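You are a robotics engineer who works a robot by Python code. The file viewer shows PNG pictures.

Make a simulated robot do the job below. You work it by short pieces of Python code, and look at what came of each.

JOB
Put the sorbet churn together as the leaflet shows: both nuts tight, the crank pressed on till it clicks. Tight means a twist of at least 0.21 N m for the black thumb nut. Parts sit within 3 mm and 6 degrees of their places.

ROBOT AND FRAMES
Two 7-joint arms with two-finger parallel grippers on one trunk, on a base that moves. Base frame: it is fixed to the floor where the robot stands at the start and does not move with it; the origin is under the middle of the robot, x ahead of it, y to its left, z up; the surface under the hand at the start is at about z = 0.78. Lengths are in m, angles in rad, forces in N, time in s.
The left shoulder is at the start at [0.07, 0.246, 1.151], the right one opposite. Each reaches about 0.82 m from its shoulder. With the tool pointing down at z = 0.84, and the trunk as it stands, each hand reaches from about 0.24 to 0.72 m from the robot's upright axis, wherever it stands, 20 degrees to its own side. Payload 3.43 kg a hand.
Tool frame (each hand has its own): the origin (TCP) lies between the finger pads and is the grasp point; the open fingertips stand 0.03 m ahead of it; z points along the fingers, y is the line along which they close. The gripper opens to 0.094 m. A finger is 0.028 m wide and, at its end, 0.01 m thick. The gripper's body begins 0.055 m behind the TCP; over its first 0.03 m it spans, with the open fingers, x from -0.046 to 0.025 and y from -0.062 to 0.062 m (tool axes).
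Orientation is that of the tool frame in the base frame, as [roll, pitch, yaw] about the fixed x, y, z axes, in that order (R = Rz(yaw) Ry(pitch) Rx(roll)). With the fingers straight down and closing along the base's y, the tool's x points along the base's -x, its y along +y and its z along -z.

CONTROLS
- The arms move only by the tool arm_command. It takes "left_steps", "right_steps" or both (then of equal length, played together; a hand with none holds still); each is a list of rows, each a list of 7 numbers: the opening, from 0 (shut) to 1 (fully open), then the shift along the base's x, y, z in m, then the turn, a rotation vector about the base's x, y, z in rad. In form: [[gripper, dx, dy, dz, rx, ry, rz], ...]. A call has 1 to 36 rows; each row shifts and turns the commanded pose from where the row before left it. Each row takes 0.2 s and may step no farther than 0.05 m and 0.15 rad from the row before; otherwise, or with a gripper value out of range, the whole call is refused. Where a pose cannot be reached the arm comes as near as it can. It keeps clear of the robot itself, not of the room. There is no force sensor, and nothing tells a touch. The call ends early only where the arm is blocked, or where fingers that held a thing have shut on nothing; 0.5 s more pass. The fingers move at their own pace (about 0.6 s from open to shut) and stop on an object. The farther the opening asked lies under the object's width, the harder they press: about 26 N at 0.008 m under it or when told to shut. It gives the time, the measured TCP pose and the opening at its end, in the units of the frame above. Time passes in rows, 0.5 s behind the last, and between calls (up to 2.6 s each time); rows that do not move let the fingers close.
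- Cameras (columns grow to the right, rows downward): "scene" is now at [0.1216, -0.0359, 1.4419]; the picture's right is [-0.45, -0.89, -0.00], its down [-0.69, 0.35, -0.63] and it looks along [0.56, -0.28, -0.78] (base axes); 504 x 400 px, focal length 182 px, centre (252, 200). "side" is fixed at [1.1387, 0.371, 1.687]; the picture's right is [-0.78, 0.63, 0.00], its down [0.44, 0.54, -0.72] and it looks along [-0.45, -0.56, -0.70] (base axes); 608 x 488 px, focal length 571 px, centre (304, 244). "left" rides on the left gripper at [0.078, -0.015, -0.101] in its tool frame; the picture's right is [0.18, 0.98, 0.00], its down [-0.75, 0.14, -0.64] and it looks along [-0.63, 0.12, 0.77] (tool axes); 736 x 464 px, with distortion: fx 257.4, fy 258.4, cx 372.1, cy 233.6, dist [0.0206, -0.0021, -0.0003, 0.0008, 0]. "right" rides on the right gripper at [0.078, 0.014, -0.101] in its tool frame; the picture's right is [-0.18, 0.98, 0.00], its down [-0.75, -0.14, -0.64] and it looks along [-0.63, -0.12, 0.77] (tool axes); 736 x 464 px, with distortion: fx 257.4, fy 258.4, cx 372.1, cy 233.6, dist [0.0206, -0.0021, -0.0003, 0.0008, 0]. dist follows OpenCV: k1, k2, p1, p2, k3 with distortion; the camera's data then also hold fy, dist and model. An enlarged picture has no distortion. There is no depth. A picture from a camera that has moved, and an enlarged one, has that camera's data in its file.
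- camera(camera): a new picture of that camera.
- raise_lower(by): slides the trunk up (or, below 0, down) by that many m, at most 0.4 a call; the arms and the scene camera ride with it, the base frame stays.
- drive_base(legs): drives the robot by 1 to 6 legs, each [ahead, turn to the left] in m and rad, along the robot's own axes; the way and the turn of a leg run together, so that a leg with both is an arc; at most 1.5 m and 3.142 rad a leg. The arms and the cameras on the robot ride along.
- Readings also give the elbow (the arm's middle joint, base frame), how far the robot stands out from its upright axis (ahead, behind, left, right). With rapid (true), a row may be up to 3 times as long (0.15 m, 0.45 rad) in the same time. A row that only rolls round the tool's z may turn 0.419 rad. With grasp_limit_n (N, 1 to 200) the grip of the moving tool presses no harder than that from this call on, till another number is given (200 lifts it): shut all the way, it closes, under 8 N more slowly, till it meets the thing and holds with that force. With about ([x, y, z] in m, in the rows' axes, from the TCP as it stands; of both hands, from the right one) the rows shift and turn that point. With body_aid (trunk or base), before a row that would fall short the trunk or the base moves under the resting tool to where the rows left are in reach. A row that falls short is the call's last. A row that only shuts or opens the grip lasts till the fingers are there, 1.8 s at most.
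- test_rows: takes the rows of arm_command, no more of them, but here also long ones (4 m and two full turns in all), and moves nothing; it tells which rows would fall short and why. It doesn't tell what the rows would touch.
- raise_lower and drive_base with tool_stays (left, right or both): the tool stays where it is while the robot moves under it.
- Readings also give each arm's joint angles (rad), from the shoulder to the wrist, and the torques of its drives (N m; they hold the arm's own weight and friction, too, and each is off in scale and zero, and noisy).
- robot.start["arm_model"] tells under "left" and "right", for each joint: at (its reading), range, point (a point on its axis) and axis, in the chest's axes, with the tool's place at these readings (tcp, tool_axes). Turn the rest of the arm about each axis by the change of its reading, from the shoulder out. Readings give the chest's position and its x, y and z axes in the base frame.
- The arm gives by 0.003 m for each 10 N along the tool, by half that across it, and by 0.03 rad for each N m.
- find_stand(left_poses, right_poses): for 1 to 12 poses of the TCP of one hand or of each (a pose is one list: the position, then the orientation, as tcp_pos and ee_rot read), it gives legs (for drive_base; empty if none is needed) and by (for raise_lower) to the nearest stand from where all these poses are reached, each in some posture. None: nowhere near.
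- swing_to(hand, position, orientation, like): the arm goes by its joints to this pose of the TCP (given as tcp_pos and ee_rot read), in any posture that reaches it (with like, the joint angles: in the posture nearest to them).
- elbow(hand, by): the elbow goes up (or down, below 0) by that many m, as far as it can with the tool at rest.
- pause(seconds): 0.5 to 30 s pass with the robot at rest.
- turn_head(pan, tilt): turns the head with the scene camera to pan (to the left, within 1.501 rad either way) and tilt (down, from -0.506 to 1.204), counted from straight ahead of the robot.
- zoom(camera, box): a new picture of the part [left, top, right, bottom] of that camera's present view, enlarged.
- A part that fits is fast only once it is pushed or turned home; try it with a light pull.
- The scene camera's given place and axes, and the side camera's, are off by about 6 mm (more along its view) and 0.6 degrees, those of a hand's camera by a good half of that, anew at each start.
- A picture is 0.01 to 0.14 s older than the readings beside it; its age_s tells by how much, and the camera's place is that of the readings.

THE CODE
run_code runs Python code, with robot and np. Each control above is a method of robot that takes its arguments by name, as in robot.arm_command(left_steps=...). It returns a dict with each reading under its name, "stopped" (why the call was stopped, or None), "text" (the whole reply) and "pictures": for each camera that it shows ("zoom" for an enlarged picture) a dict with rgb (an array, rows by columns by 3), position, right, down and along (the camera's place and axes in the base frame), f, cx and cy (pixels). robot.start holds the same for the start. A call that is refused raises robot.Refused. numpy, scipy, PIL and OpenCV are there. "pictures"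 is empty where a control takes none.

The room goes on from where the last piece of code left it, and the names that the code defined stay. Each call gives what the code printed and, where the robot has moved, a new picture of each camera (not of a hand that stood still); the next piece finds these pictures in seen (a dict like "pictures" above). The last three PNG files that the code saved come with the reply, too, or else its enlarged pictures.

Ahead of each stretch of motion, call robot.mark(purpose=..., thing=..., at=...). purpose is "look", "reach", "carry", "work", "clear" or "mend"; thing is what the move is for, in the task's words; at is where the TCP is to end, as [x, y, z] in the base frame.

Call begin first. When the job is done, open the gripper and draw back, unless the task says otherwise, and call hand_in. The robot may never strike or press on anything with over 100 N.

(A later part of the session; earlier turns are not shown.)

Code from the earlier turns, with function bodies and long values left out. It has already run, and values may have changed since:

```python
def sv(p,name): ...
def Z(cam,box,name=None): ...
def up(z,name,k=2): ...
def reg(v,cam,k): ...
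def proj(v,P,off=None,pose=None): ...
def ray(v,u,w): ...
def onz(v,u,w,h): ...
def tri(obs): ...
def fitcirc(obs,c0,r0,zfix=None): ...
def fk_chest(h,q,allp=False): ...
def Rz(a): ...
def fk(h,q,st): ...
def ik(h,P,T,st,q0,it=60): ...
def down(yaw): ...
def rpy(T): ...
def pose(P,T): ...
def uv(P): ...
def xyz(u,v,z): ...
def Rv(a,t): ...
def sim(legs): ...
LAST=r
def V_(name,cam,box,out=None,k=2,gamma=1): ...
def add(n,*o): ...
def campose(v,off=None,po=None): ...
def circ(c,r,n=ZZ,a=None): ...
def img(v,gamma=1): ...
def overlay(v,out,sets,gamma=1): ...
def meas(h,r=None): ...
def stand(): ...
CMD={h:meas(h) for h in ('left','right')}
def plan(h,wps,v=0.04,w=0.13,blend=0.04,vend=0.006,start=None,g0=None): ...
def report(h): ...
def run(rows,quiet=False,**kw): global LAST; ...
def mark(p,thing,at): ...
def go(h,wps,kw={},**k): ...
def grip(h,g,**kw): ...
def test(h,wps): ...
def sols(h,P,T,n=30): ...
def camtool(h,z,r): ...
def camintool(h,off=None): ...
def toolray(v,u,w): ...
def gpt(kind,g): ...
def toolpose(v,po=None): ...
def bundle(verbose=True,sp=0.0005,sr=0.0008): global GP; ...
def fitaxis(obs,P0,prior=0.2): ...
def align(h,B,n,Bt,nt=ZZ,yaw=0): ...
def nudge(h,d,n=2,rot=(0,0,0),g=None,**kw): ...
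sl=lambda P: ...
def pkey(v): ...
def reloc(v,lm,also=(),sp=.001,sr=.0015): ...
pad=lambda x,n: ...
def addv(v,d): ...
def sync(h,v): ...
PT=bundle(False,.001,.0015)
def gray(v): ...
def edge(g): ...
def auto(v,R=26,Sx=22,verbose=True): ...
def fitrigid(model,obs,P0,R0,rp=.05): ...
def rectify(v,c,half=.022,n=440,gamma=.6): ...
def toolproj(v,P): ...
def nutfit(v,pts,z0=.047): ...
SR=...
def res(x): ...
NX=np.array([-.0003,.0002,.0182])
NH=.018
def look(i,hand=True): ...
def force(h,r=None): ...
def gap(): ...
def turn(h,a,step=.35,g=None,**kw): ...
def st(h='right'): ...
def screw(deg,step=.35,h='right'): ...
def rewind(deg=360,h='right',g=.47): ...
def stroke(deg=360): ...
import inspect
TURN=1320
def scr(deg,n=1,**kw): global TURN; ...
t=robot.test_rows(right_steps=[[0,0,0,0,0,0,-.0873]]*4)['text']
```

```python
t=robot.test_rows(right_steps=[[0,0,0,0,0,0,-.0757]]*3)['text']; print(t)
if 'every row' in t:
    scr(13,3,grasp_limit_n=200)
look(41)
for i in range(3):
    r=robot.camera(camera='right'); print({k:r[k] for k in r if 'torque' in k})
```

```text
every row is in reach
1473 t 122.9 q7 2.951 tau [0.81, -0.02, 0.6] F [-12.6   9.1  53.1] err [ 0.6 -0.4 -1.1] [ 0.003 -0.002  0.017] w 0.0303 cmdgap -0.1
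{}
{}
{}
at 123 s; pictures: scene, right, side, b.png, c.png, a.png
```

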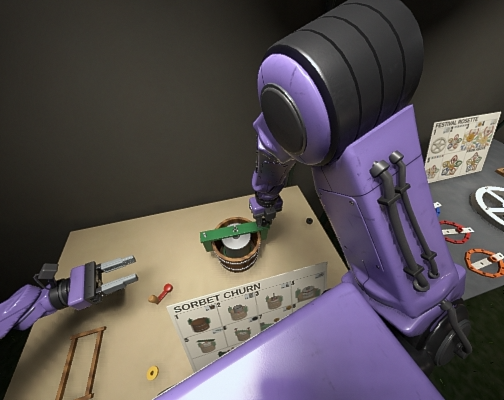

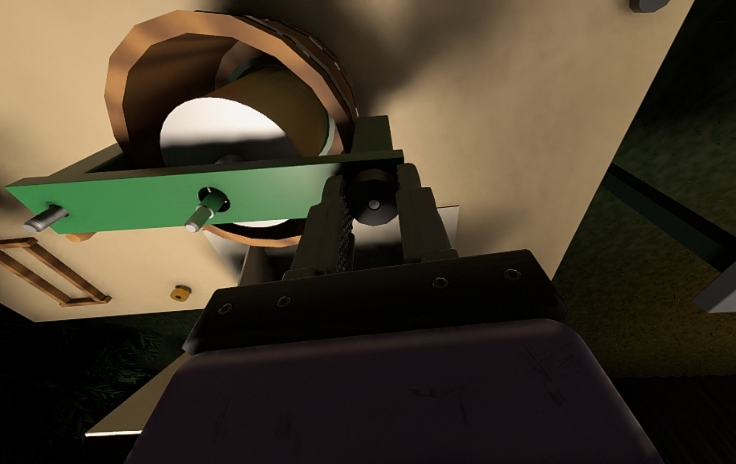

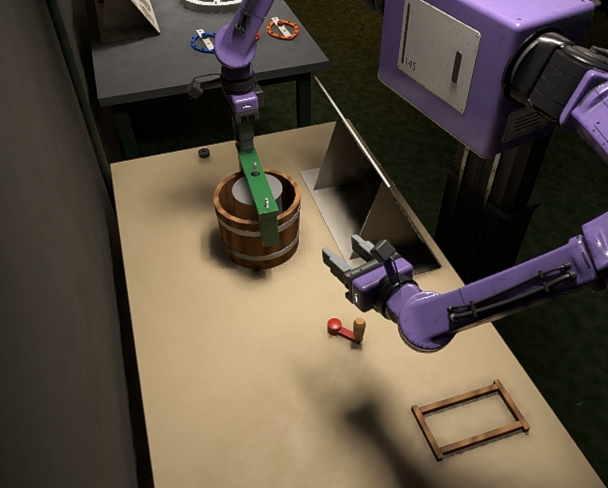

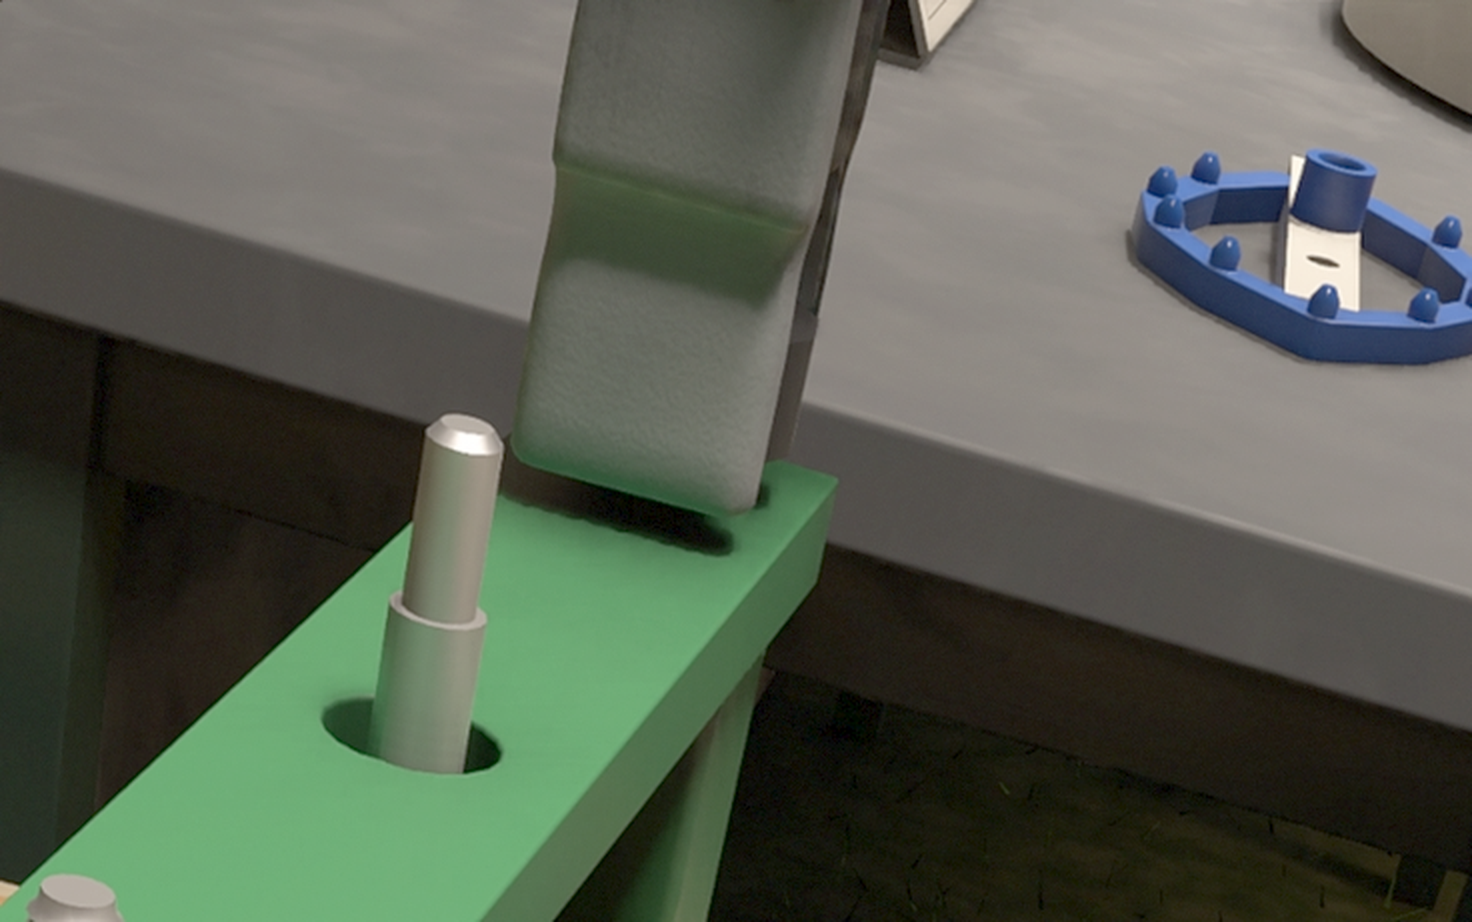

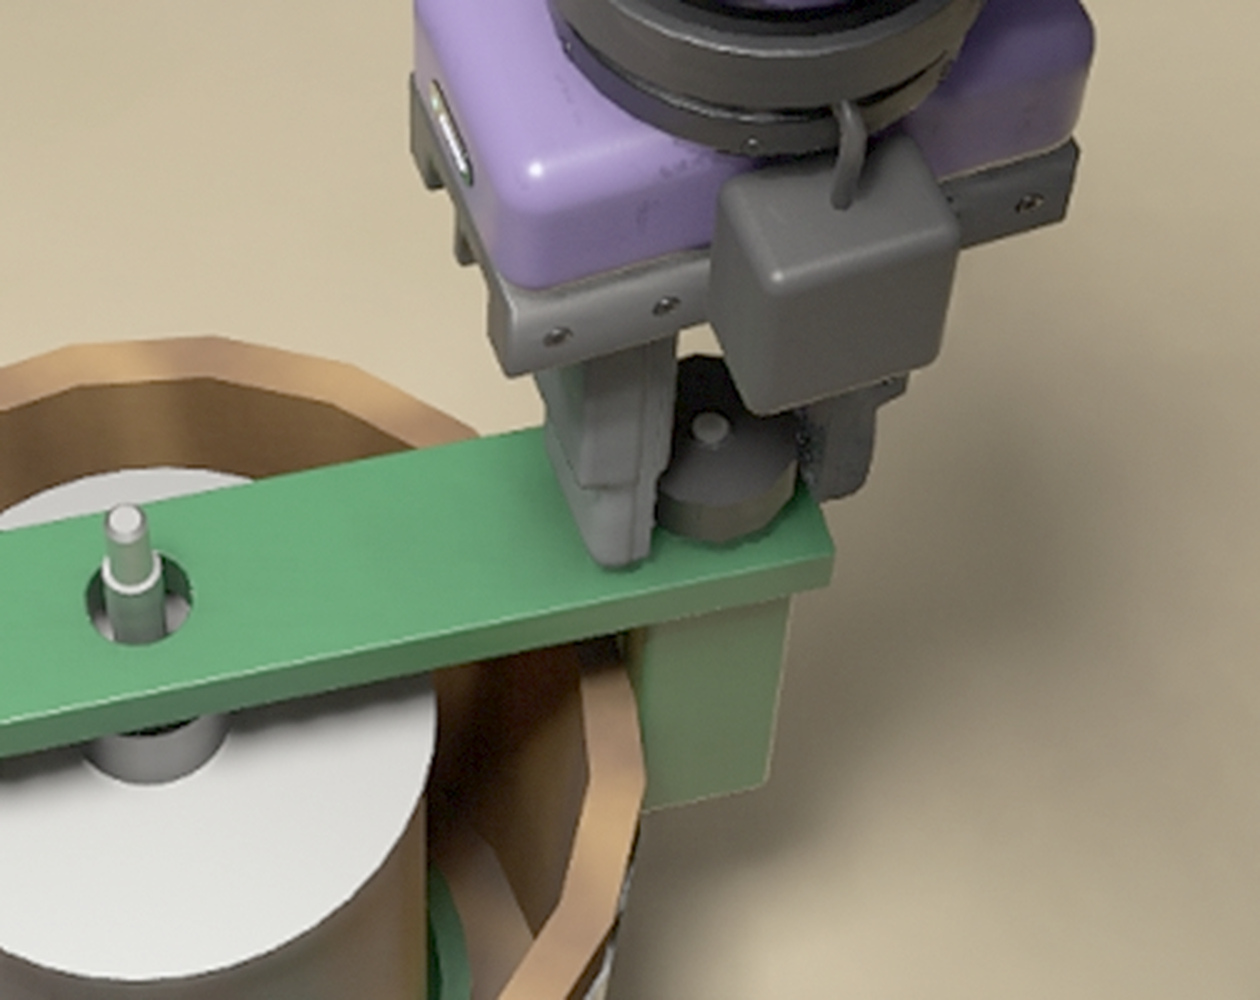

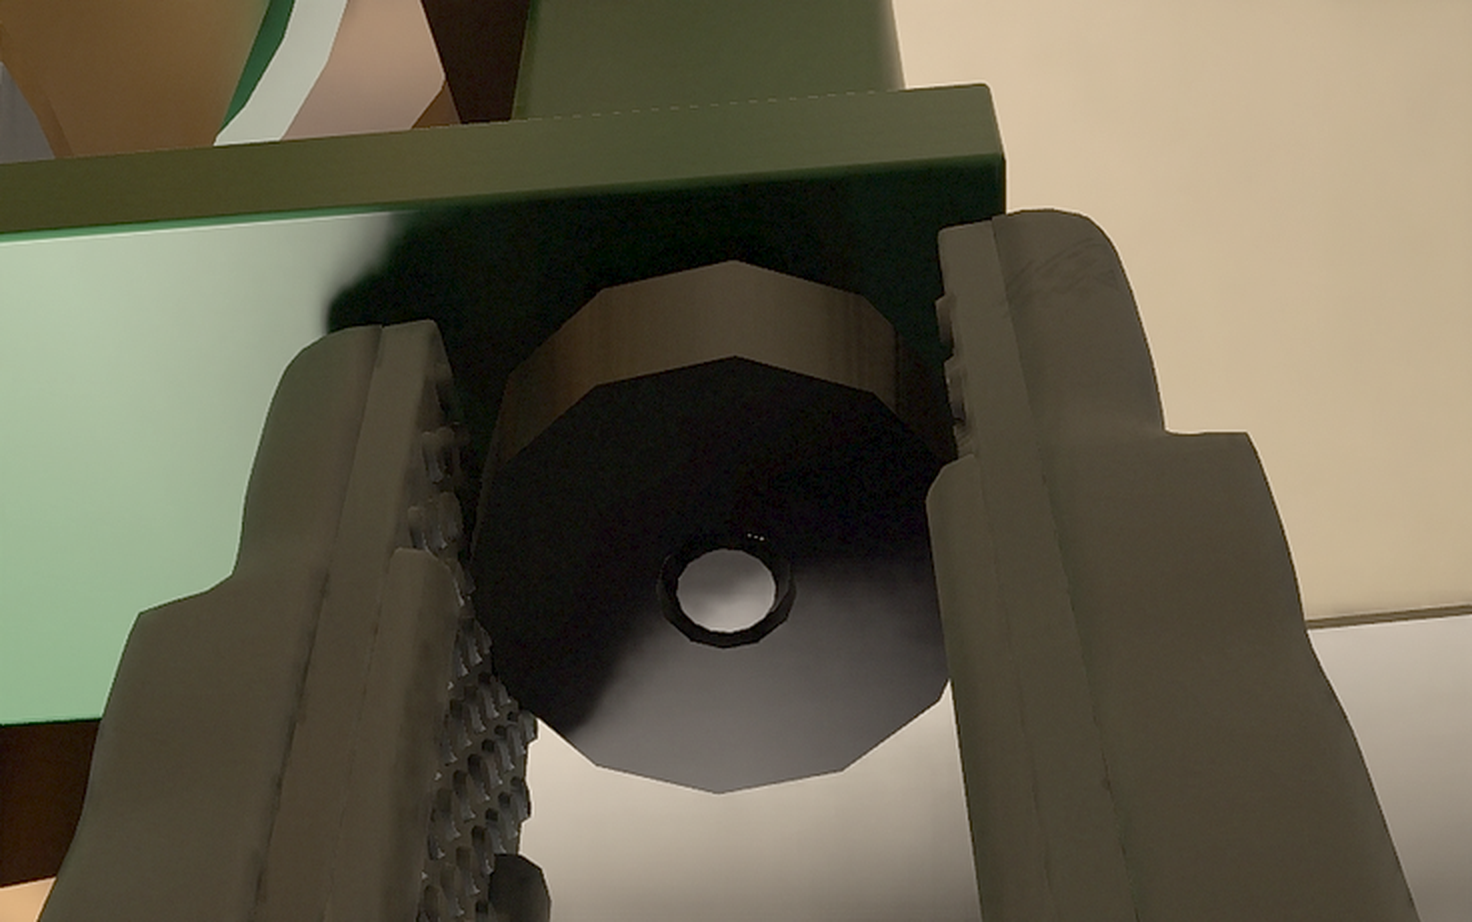

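```python
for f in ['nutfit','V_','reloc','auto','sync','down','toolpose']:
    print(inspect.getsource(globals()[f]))
print(CMD['right'][0],SR,PT['studR'],PT['studL'],PT['nutB'])
CMDA=CMD['right'][0].copy()
v=V_('r42','right',[0,150,260,280],'a',gamma=.7)
print([ (k,proj(v,PT[k]).round(0)) for k in ['studL','sh','BM']])
v=V_('l42','left',[320,40,430,110],'b',gamma=.7)
print([ (k,proj(v,PT[k]).round(0)) for k in ['studL','sh','BM']])
v=V_('s42','scene',[192,200,282,275],'c',2.5,gamma=.7)
print([ (k,proj(v,PT[k]).round(0)) for k in ['studL','sh','BM','studR']])
```

```text
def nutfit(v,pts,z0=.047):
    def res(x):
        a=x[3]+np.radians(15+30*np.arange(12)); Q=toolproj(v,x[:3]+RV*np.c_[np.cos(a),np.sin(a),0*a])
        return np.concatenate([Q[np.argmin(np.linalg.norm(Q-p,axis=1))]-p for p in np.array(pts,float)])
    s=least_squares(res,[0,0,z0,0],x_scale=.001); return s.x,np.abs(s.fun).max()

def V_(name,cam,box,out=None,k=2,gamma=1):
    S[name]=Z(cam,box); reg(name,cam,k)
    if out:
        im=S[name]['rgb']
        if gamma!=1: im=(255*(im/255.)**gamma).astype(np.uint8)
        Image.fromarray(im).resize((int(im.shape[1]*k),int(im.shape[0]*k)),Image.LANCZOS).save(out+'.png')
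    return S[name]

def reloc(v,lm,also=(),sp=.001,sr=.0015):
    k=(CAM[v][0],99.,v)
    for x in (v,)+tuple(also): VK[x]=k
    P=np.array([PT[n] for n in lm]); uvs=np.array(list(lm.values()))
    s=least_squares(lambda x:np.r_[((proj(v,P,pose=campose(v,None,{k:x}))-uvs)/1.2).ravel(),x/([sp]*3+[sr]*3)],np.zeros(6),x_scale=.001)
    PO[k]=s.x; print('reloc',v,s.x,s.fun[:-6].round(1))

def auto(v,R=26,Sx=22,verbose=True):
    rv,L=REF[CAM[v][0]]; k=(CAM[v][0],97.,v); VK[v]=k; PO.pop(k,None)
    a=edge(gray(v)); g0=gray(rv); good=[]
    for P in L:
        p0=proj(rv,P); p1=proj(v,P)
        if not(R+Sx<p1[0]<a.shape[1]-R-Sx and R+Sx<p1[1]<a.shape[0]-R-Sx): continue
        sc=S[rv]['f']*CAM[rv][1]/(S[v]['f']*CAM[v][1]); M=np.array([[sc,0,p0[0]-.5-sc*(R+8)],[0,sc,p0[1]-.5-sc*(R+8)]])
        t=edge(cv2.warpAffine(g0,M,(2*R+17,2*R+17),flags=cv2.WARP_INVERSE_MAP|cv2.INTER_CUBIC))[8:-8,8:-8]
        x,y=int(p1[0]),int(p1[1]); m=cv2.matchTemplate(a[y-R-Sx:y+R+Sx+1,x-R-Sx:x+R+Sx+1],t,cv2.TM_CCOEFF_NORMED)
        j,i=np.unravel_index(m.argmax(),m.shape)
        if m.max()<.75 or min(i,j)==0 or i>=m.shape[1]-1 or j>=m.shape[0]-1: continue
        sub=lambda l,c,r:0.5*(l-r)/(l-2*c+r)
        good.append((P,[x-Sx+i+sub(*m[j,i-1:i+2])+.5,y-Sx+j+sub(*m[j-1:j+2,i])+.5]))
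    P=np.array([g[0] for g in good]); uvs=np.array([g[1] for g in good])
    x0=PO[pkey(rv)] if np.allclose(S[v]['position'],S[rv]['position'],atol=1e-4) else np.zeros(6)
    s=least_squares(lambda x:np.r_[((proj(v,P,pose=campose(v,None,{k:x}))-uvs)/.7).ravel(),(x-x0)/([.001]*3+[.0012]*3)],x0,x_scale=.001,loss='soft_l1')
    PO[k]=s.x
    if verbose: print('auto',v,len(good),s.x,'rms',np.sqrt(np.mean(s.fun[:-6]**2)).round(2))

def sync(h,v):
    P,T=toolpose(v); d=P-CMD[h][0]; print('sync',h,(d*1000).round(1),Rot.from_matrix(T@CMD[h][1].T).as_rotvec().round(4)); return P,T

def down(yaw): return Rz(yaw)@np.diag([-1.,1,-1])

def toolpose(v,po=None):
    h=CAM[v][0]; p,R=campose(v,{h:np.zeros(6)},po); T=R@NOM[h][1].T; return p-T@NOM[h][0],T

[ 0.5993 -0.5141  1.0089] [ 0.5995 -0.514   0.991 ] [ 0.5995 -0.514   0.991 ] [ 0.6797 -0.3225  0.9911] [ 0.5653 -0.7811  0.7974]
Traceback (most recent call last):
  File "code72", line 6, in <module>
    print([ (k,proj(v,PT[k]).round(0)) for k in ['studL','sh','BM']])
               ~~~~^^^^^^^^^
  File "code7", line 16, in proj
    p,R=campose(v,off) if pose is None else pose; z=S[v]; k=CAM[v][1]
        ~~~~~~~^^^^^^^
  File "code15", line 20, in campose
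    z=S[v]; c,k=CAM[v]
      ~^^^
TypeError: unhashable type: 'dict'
at 123 s; pictures: a.png
```

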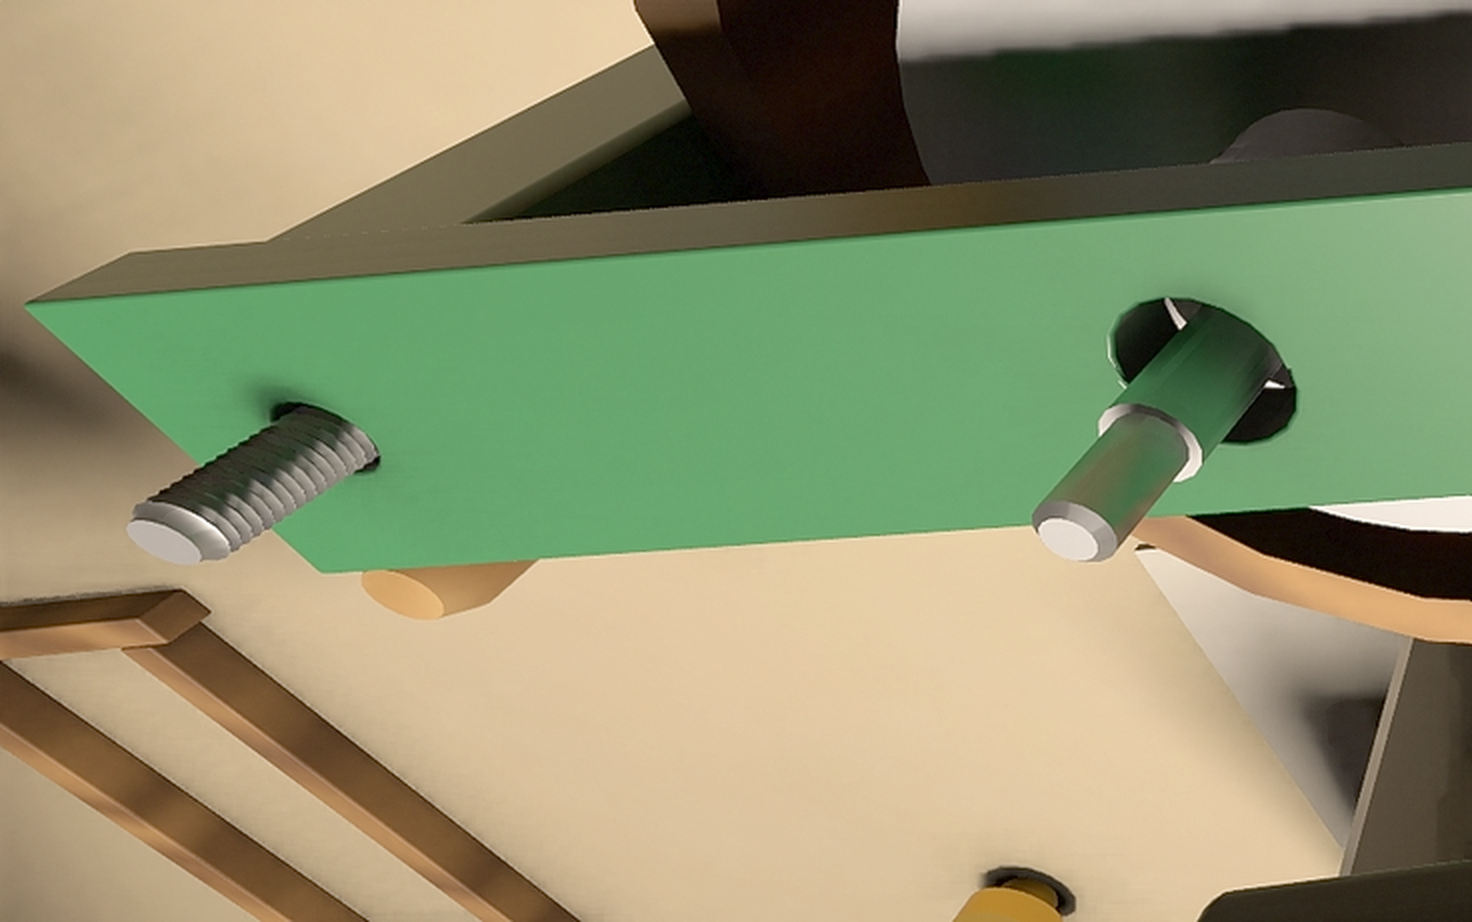

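```python
P0,T0=CMD['right']; yaw0=np.arctan2(-T0[1,0],-T0[0,0]); print(np.degrees(yaw0))
yaw0-=2*np.pi
NB=PT['nutB'].copy(); yB=np.radians(3.5)
wps=[(P0+[0,0,.035],down(yaw0+.2),.5),(P0+[-.005,-.10,.04],down(yaw0+1.3),None),(np.r_[NB[:2]+[.005,.03],.96],down(yaw0+2.6),None),(NB+[0,0,.047],down(yB),None)]
rows,poses=plan('right',wps,w=.145,g0=.5); print(len(rows))
print(robot.test_rows(right_steps=rows)['text'])
SL=PT['studL'].copy()
for ye in [3.5,3.7,3.9]:
    w2=wps+[(NB+[0,0,.017],None,None),(NB+[0,0,.08],down(.4),None),(np.r_[NB[:2]+[.02,.08],1.02],down(1.5),None),(np.r_[.62,-.5,1.07],down(2.5),None),(np.r_[SL[:2],1.07],down(ye),None),(np.r_[SL[:2],1.013],None,None)]
    w2+=[(np.r_[SL[:2],1.013],down(ye-k*1.0),None) for k in range(1,5)]
    test('right',w2)
```

```text
161.80565034448
28
every row is in reach
every row is in reach
every row is in reach
every row is in reach
at 123 s; pictures: scene, side
```

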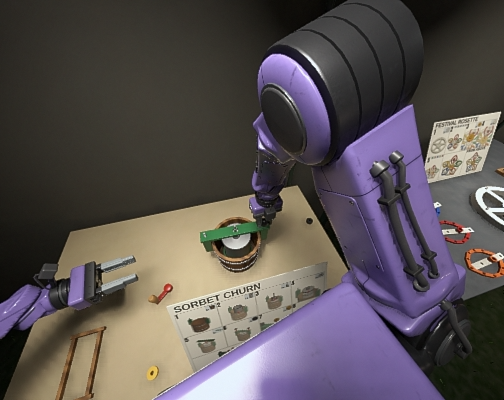

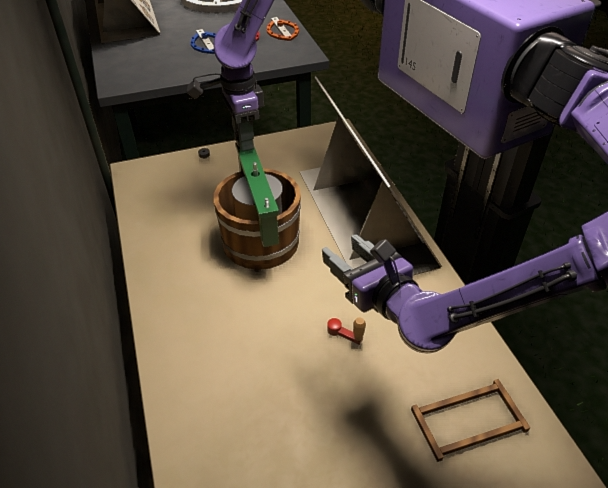

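```python
mark('reach','second thumb nut',NB+[0,0,.017])
run({'right':[[.5,0,0,0,0,0,0]]+rows})
print(LAST['right_joint angles'],LAST['right_joint torques'])
V_('r43','right',[300,110,450,210],'a',gamma=.6)
V_('l43','left',[330,30,440,110],'b',gamma=.7)
print([ (k,proj('l43',PT[k]).round(0)) for k in ['studL','sh','BM','studR']])
V_('s43','scene',[192,200,282,275],'c',2.5,gamma=.7)
print([ (k,proj('s43',PT[k]).round(0)) for k in ['studL','sh','BM','studR']])
```

```text
right t 129.4 stop None P [ 0.5658 -0.7813  0.8445] err mm [ 0.5 -0.2  0.1] rot err [-0.002  0.002  0.002] w 0.0473 
   q [2.077, 0.984, 0.079, 1.543, -0.846, -0.682, -0.016] tau [16.76, -7.98, 3.03, -3.08, 0.12, 0.13, 0.13] elbow uv [ 0.609 -0.548  1.307] chest 1.2511
[2.077, 0.984, 0.079, 1.543, -0.846, -0.682, -0.016] [16.76, -7.98, 3.03, -3.08, 0.12, 0.13, 0.13]
[('studL', array([295., 636.])), ('sh', array([621., 246.])), ('BM', array([575., 506.])), ('studR', array([806., 137.]))]
[('studL', array([192., 446.])), ('sh', array([600., 346.])), ('BM', array([609., 399.])), ('studR', array([990., 284.]))]
at 129 s; pictures: scene, right, side, a.png, b.png, c.png
```

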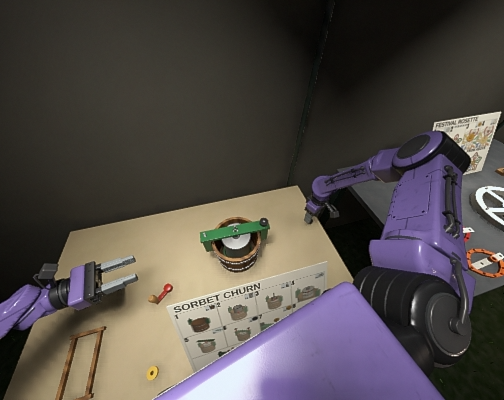

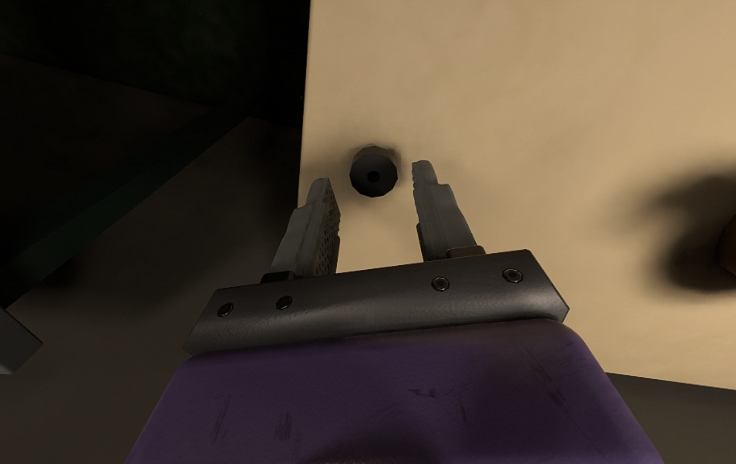

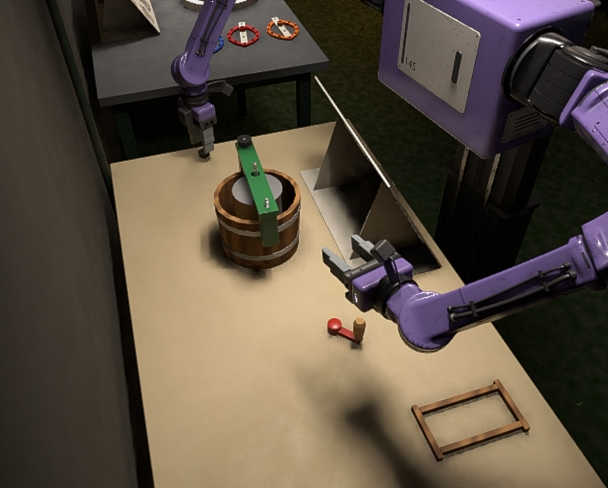

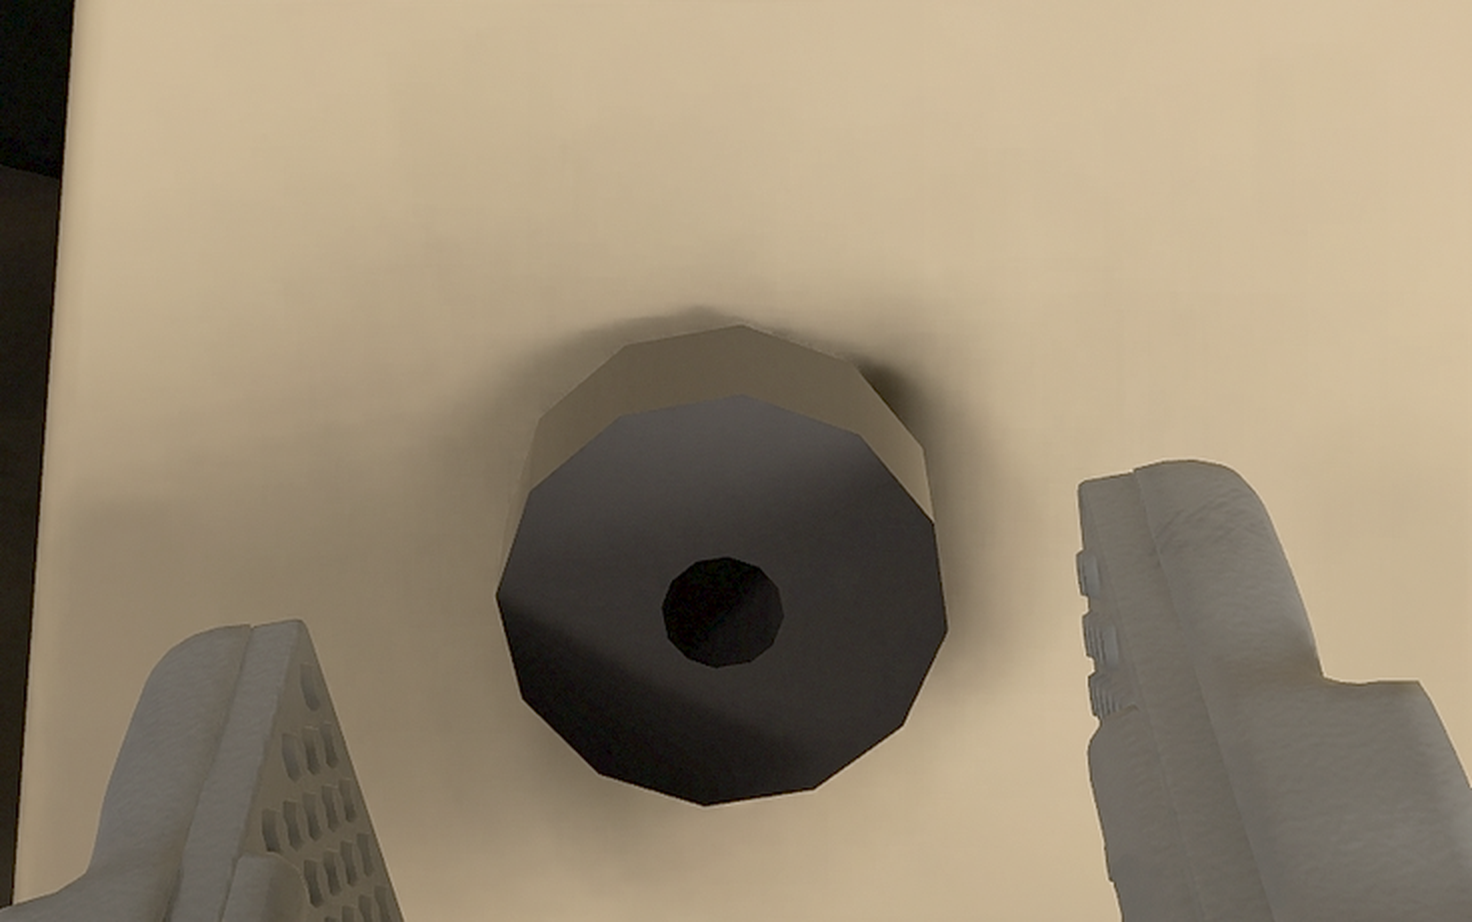

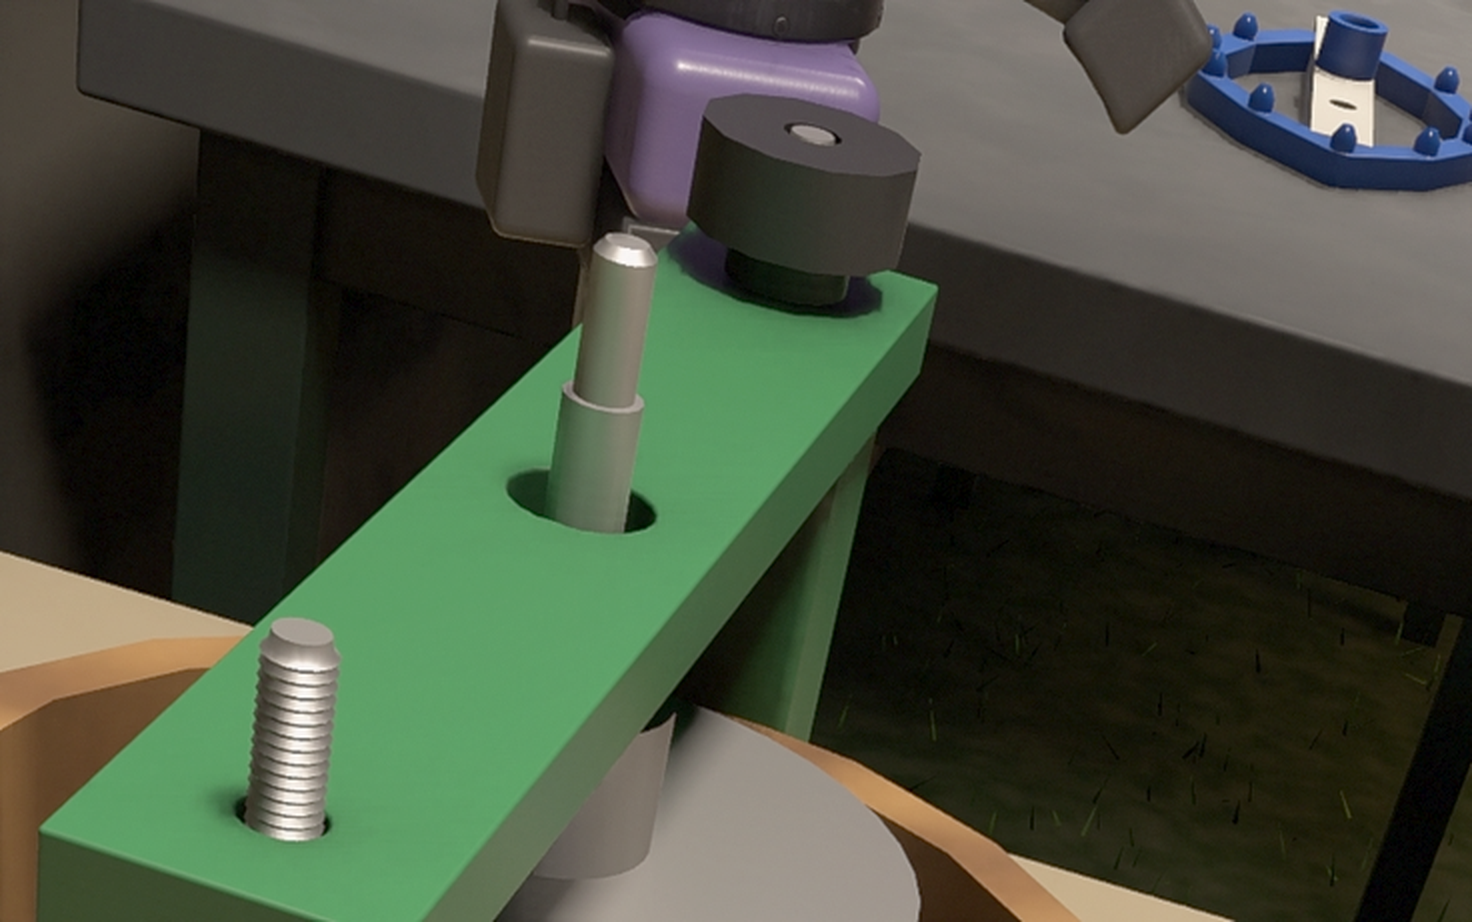

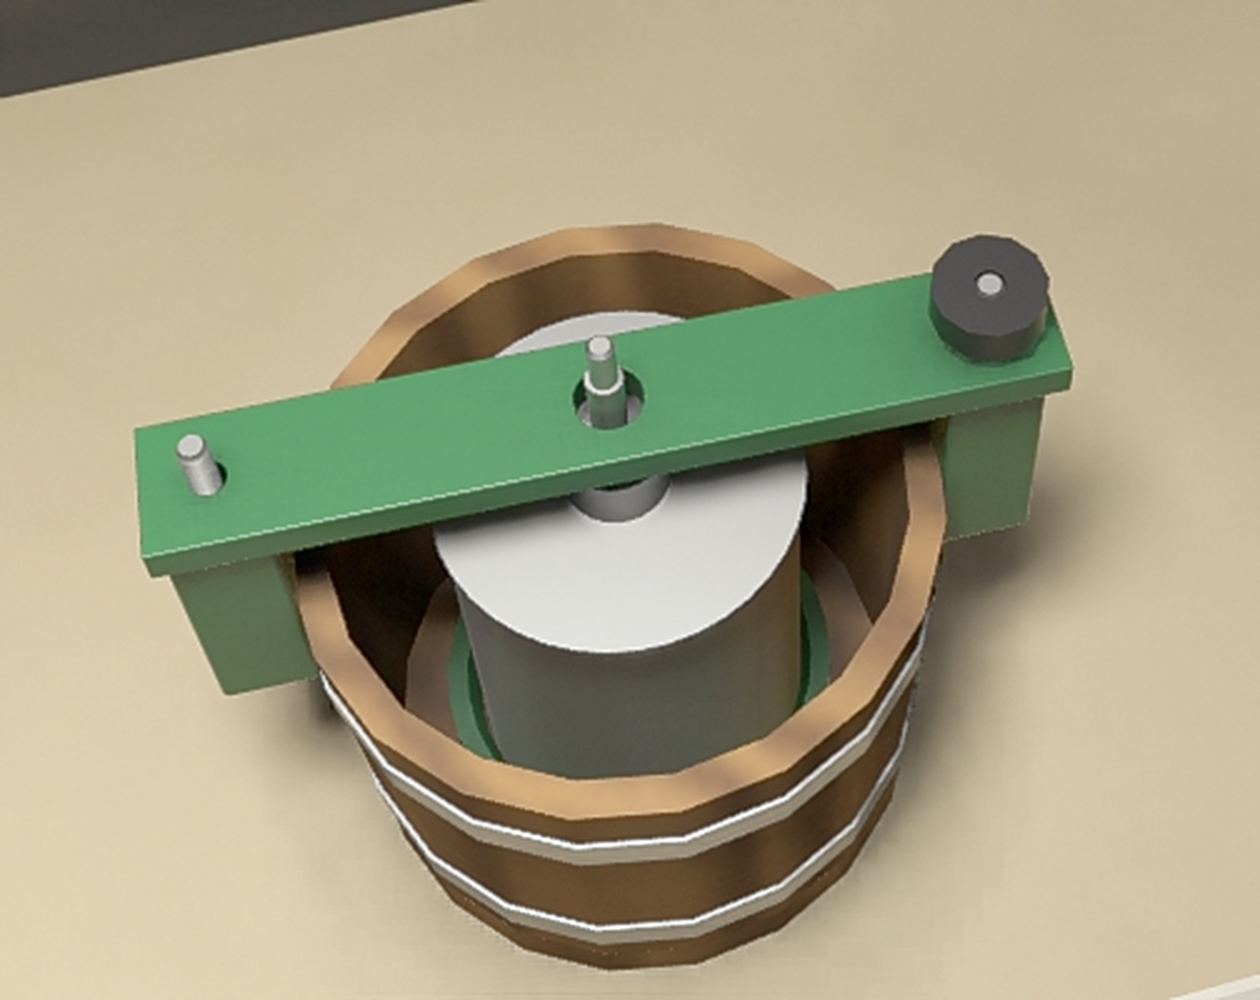

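```python
x,e=nutfit('r43',[(742,394),(859,434),(934,521),(947,629),(904,725),(815,789),(705,806),(600,773),(522,698),(497,596),(531,490),(622,416)]); print(x,e)
P,T=toolpose('r43'); print(P+T@x[:3], NB, CMD['right'][0]+CMD['right'][1]@x[:3])
```

```text
[0.0007 0.0003 0.0468 0.0058] 1.5083596381958841
[ 0.566  -0.782   0.7963] [ 0.5653 -0.7811  0.7974] [ 0.5646 -0.7808  0.7976]
at 129 s; pictures: none, as the robot has not moved
```

```python
P,T=CMD['right']; Pg=P+T@(x[:3]-[0,0,.017]); 
rows,_=plan('right',[(Pg,None,None)],v=.015)
run({'right':rows}); grip('right',0)
V_('r44','right',[300,140,450,240],'a',gamma=.6)
```

```text
right t 130.5 stop None P [ 0.5654 -0.7805  0.8133] err mm [ 0.8  0.3 -1.3] rot err [-0.004  0.002  0.001] w 0.0473 
   q [1.927, 0.962, 0.154, 1.473, -0.827, -0.625, -0.052] tau [17.05, -5.86, 2.5, -2.86, -0.07, 0.1, 0.12] elbow uv [ 0.619 -0.545  1.284] chest 1.2511
right t 131.1 stop None P [ 0.5655 -0.7804  0.8131] err mm [ 0.9  0.4 -1.5] rot err [-0.006  0.002  0.004] w 0.0303 
   q [1.927, 0.962, 0.154, 1.473, -0.827, -0.623, -0.056] tau [18.33, -5.44, 2.51, -2.66, -0.03, 0.07, 0.08] elbow uv [ 0.619 -0.545  1.284] chest 1.2511
at 131 s; pictures: scene, right, side, a.png
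```

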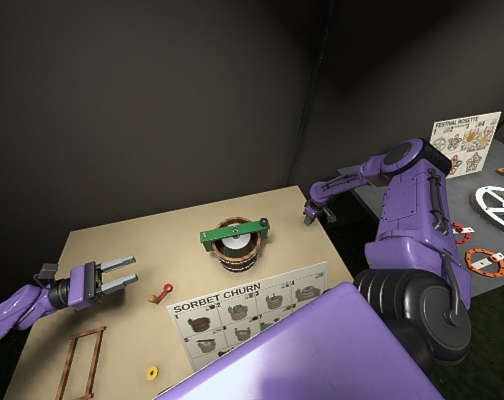

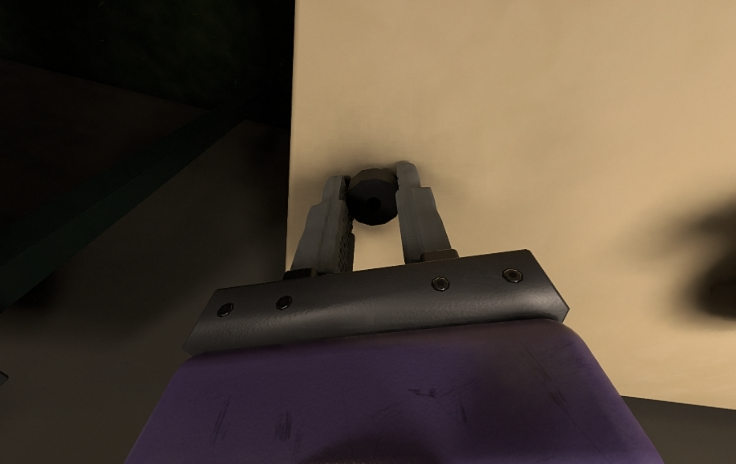

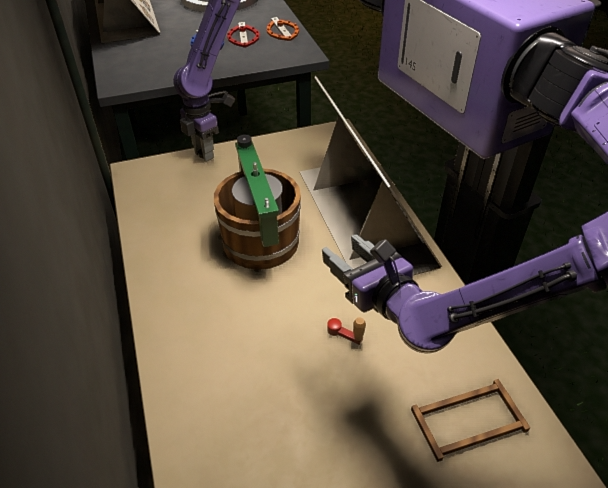

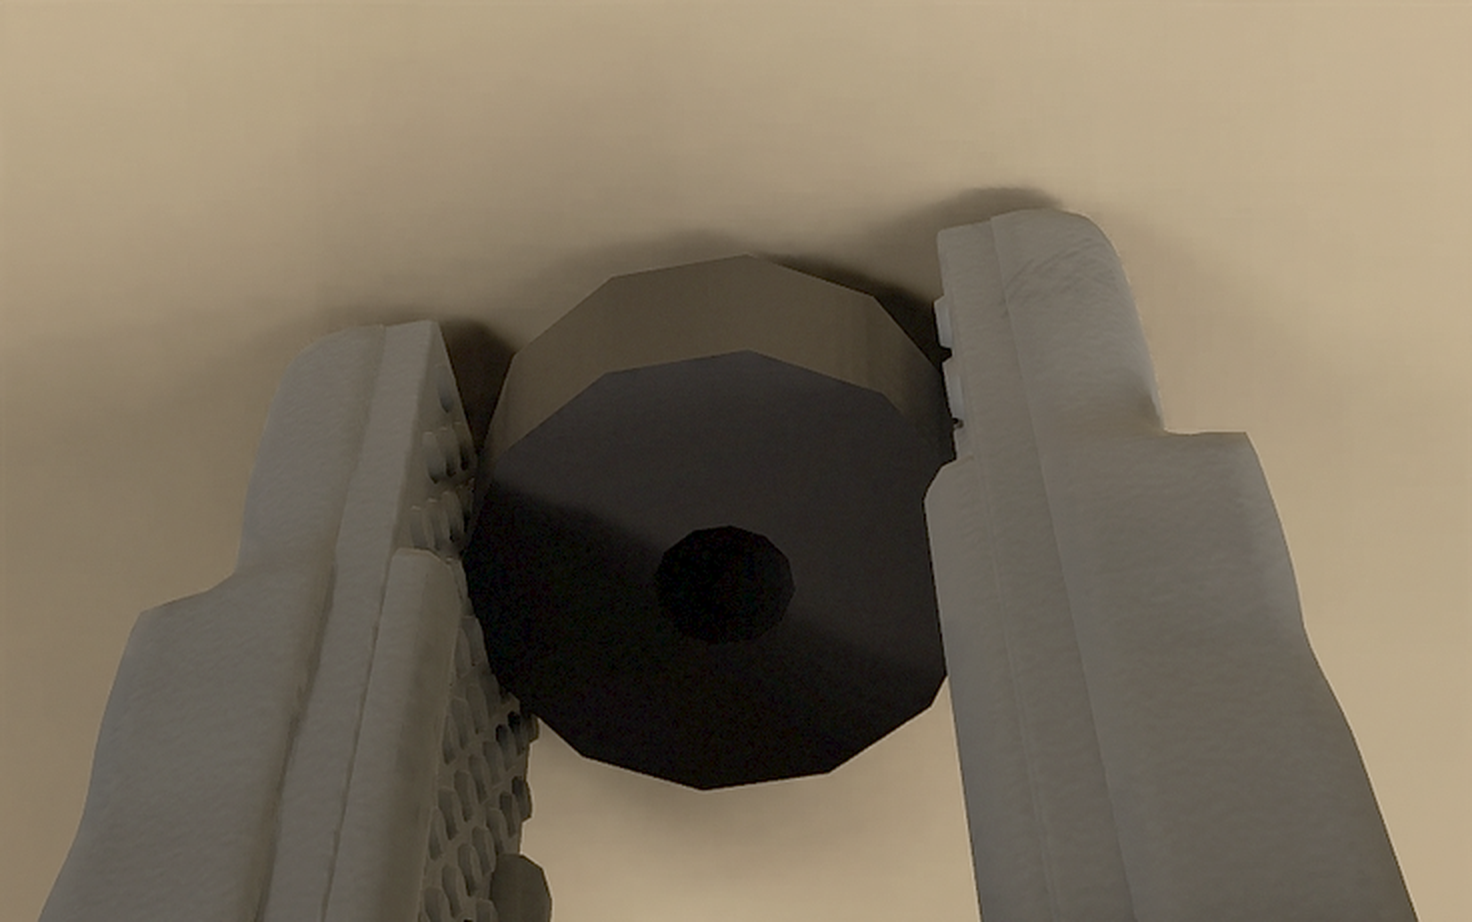

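```python
x,e=nutfit('r44',[(748,350),(882,394),(931,707),(829,772),(704,790),(581,756),(607,374),(498,459)],.017); print(x,e)
NXA=np.array(NX); NX=x[:3].copy()
Ph=np.r_[SL[:2],SL[2]+.006+NH+NX[2]]
Pg=CMD['right'][0]
def carry(ye): return [(Pg+[0,0,.05],down(yB+.15),None),(np.r_[NB[:2]+[.015,.07],1.03],down(1.2),None),(np.r_[.62,-.52,1.085],down(2.3),None),(np.r_[SL[:2],1.07],down(ye-.15),None),(Ph,down(ye),None)]
for ye in [3.5,3.7,3.85,4.0,4.15]:
    print(ye); test('right',carry(ye)+[(Ph-[0,0,.022],None,None)]+[(Ph-[0,0,.022],down(ye-k*.35),None) for k in range(1,22)])
```

```text
[-0.0001 -0.      0.016   0.0052] 2.6085104237717474
3.5
right hand would fall short: row 24, 25, 26, 27 (row 24: the arm would meet the robot's body; short by 0.0 m and 0.384 rad; another posture of the arm reaches the last pose; with body_aid the robot looks for a place from which the rows are in reach)
3.7
right hand would fall short: row 24, 25, 26, 27 (row 24: the arm would meet the robot's body; short by 0.0 m and 0.192 rad; another posture of the arm reaches the last pose; with body_aid the robot looks for a place from which the rows are in reach)
3.85
right hand would fall short: row 25, 26, 27 (row 25: the arm would meet the robot's body; short by 0.001 m and 0.384 rad; another posture of the arm reaches the last pose; with body_aid the robot looks for a place from which the rows are in reach)
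4.0
right hand would fall short: row 25, 26, 27 (row 25: the arm would meet the robot's body; short by 0.0 m and 0.244 rad; another posture of the arm reaches the last pose; with body_aid the robot looks for a place from which the rows are in reach)
4.15
right hand would fall short: row 25, 26, 27 (row 25: the arm would meet the robot's body; short by 0.0 m and 0.087 rad; another posture of the arm reaches the last pose; with body_aid the robot looks for a place from which the rows are in reach)
at 131 s; pictures: scene, side
```

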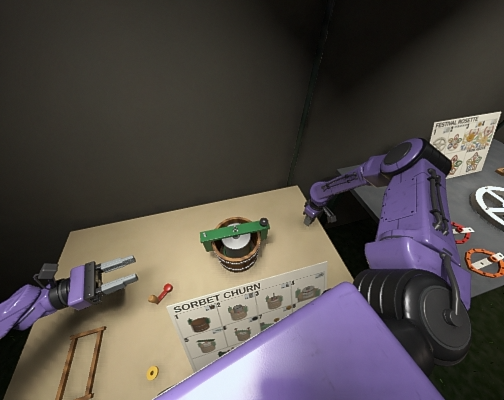

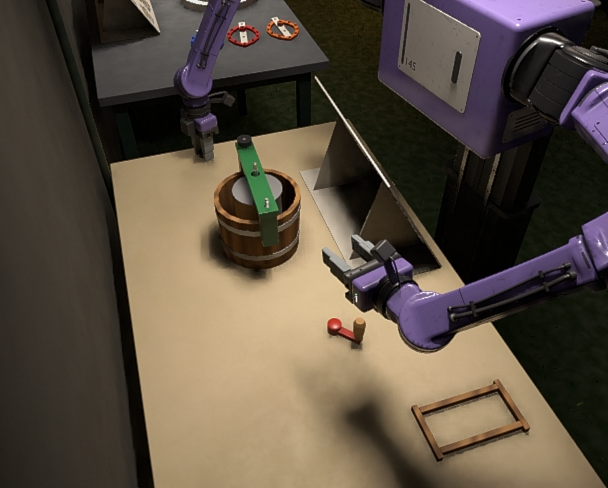

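```python
NX=np.array([-.0001,0,.0165]); Ph=np.r_[SL[:2],SL[2]+.0065+NH+NX[2]]
YS=3.85
rows,poses=plan('right',carry(YS),w=.145); print(len(rows), np.array([p for p,_ in poses]).round(3)[::3])
t=robot.test_rows(right_steps=rows[:36])['text']; print(t); assert 'every row' in t
mark('carry','second thumb nut',Ph-[0,0,.02])
run({'right':rows}); st()
V_('r45','right',[300,110,450,210],'a',gamma=.6)
V_('l45','left',[305,45,405,120],'b',gamma=.6)
V_('s45','scene',[186,212,236,258],'c',2.5,gamma=.6)
```

```text
30 [[ 0.565 -0.781  0.828]
 [ 0.568 -0.765  0.903]
 [ 0.575 -0.735  0.974]
 [ 0.583 -0.696  1.034]
 [ 0.599 -0.622  1.056]
 [ 0.614 -0.549  1.077]
 [ 0.631 -0.484  1.082]
 [ 0.649 -0.424  1.078]
 [ 0.667 -0.364  1.073]
 [ 0.68  -0.323  1.055]]
every row is in reach
right t 137.6 stop None P [ 0.6809 -0.3218  1.0304] err mm [ 1.2  0.7 -1.7] rot err [0.009 0.001 0.001] w 0.0304 
   q [1.967, 0.346, 1.059, 1.759, -0.855, -1.361, -2.389] tau [21.95, 1.95, 5.24, -2.31, -0.05, 0.19, 0.15] elbow uv [ 0.684 -0.365  1.346] chest 1.2507
t 137.6 q7 -2.389 tau [-0.05, 0.19, 0.15] F [-13.7 -16.9  50.2] err [ 1.2  0.7 -1.7] [0.009 0.001 0.001] w 0.0304 cmdgap 24.8
at 138 s; pictures: scene, right, side, a.png, b.png, c.png
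```

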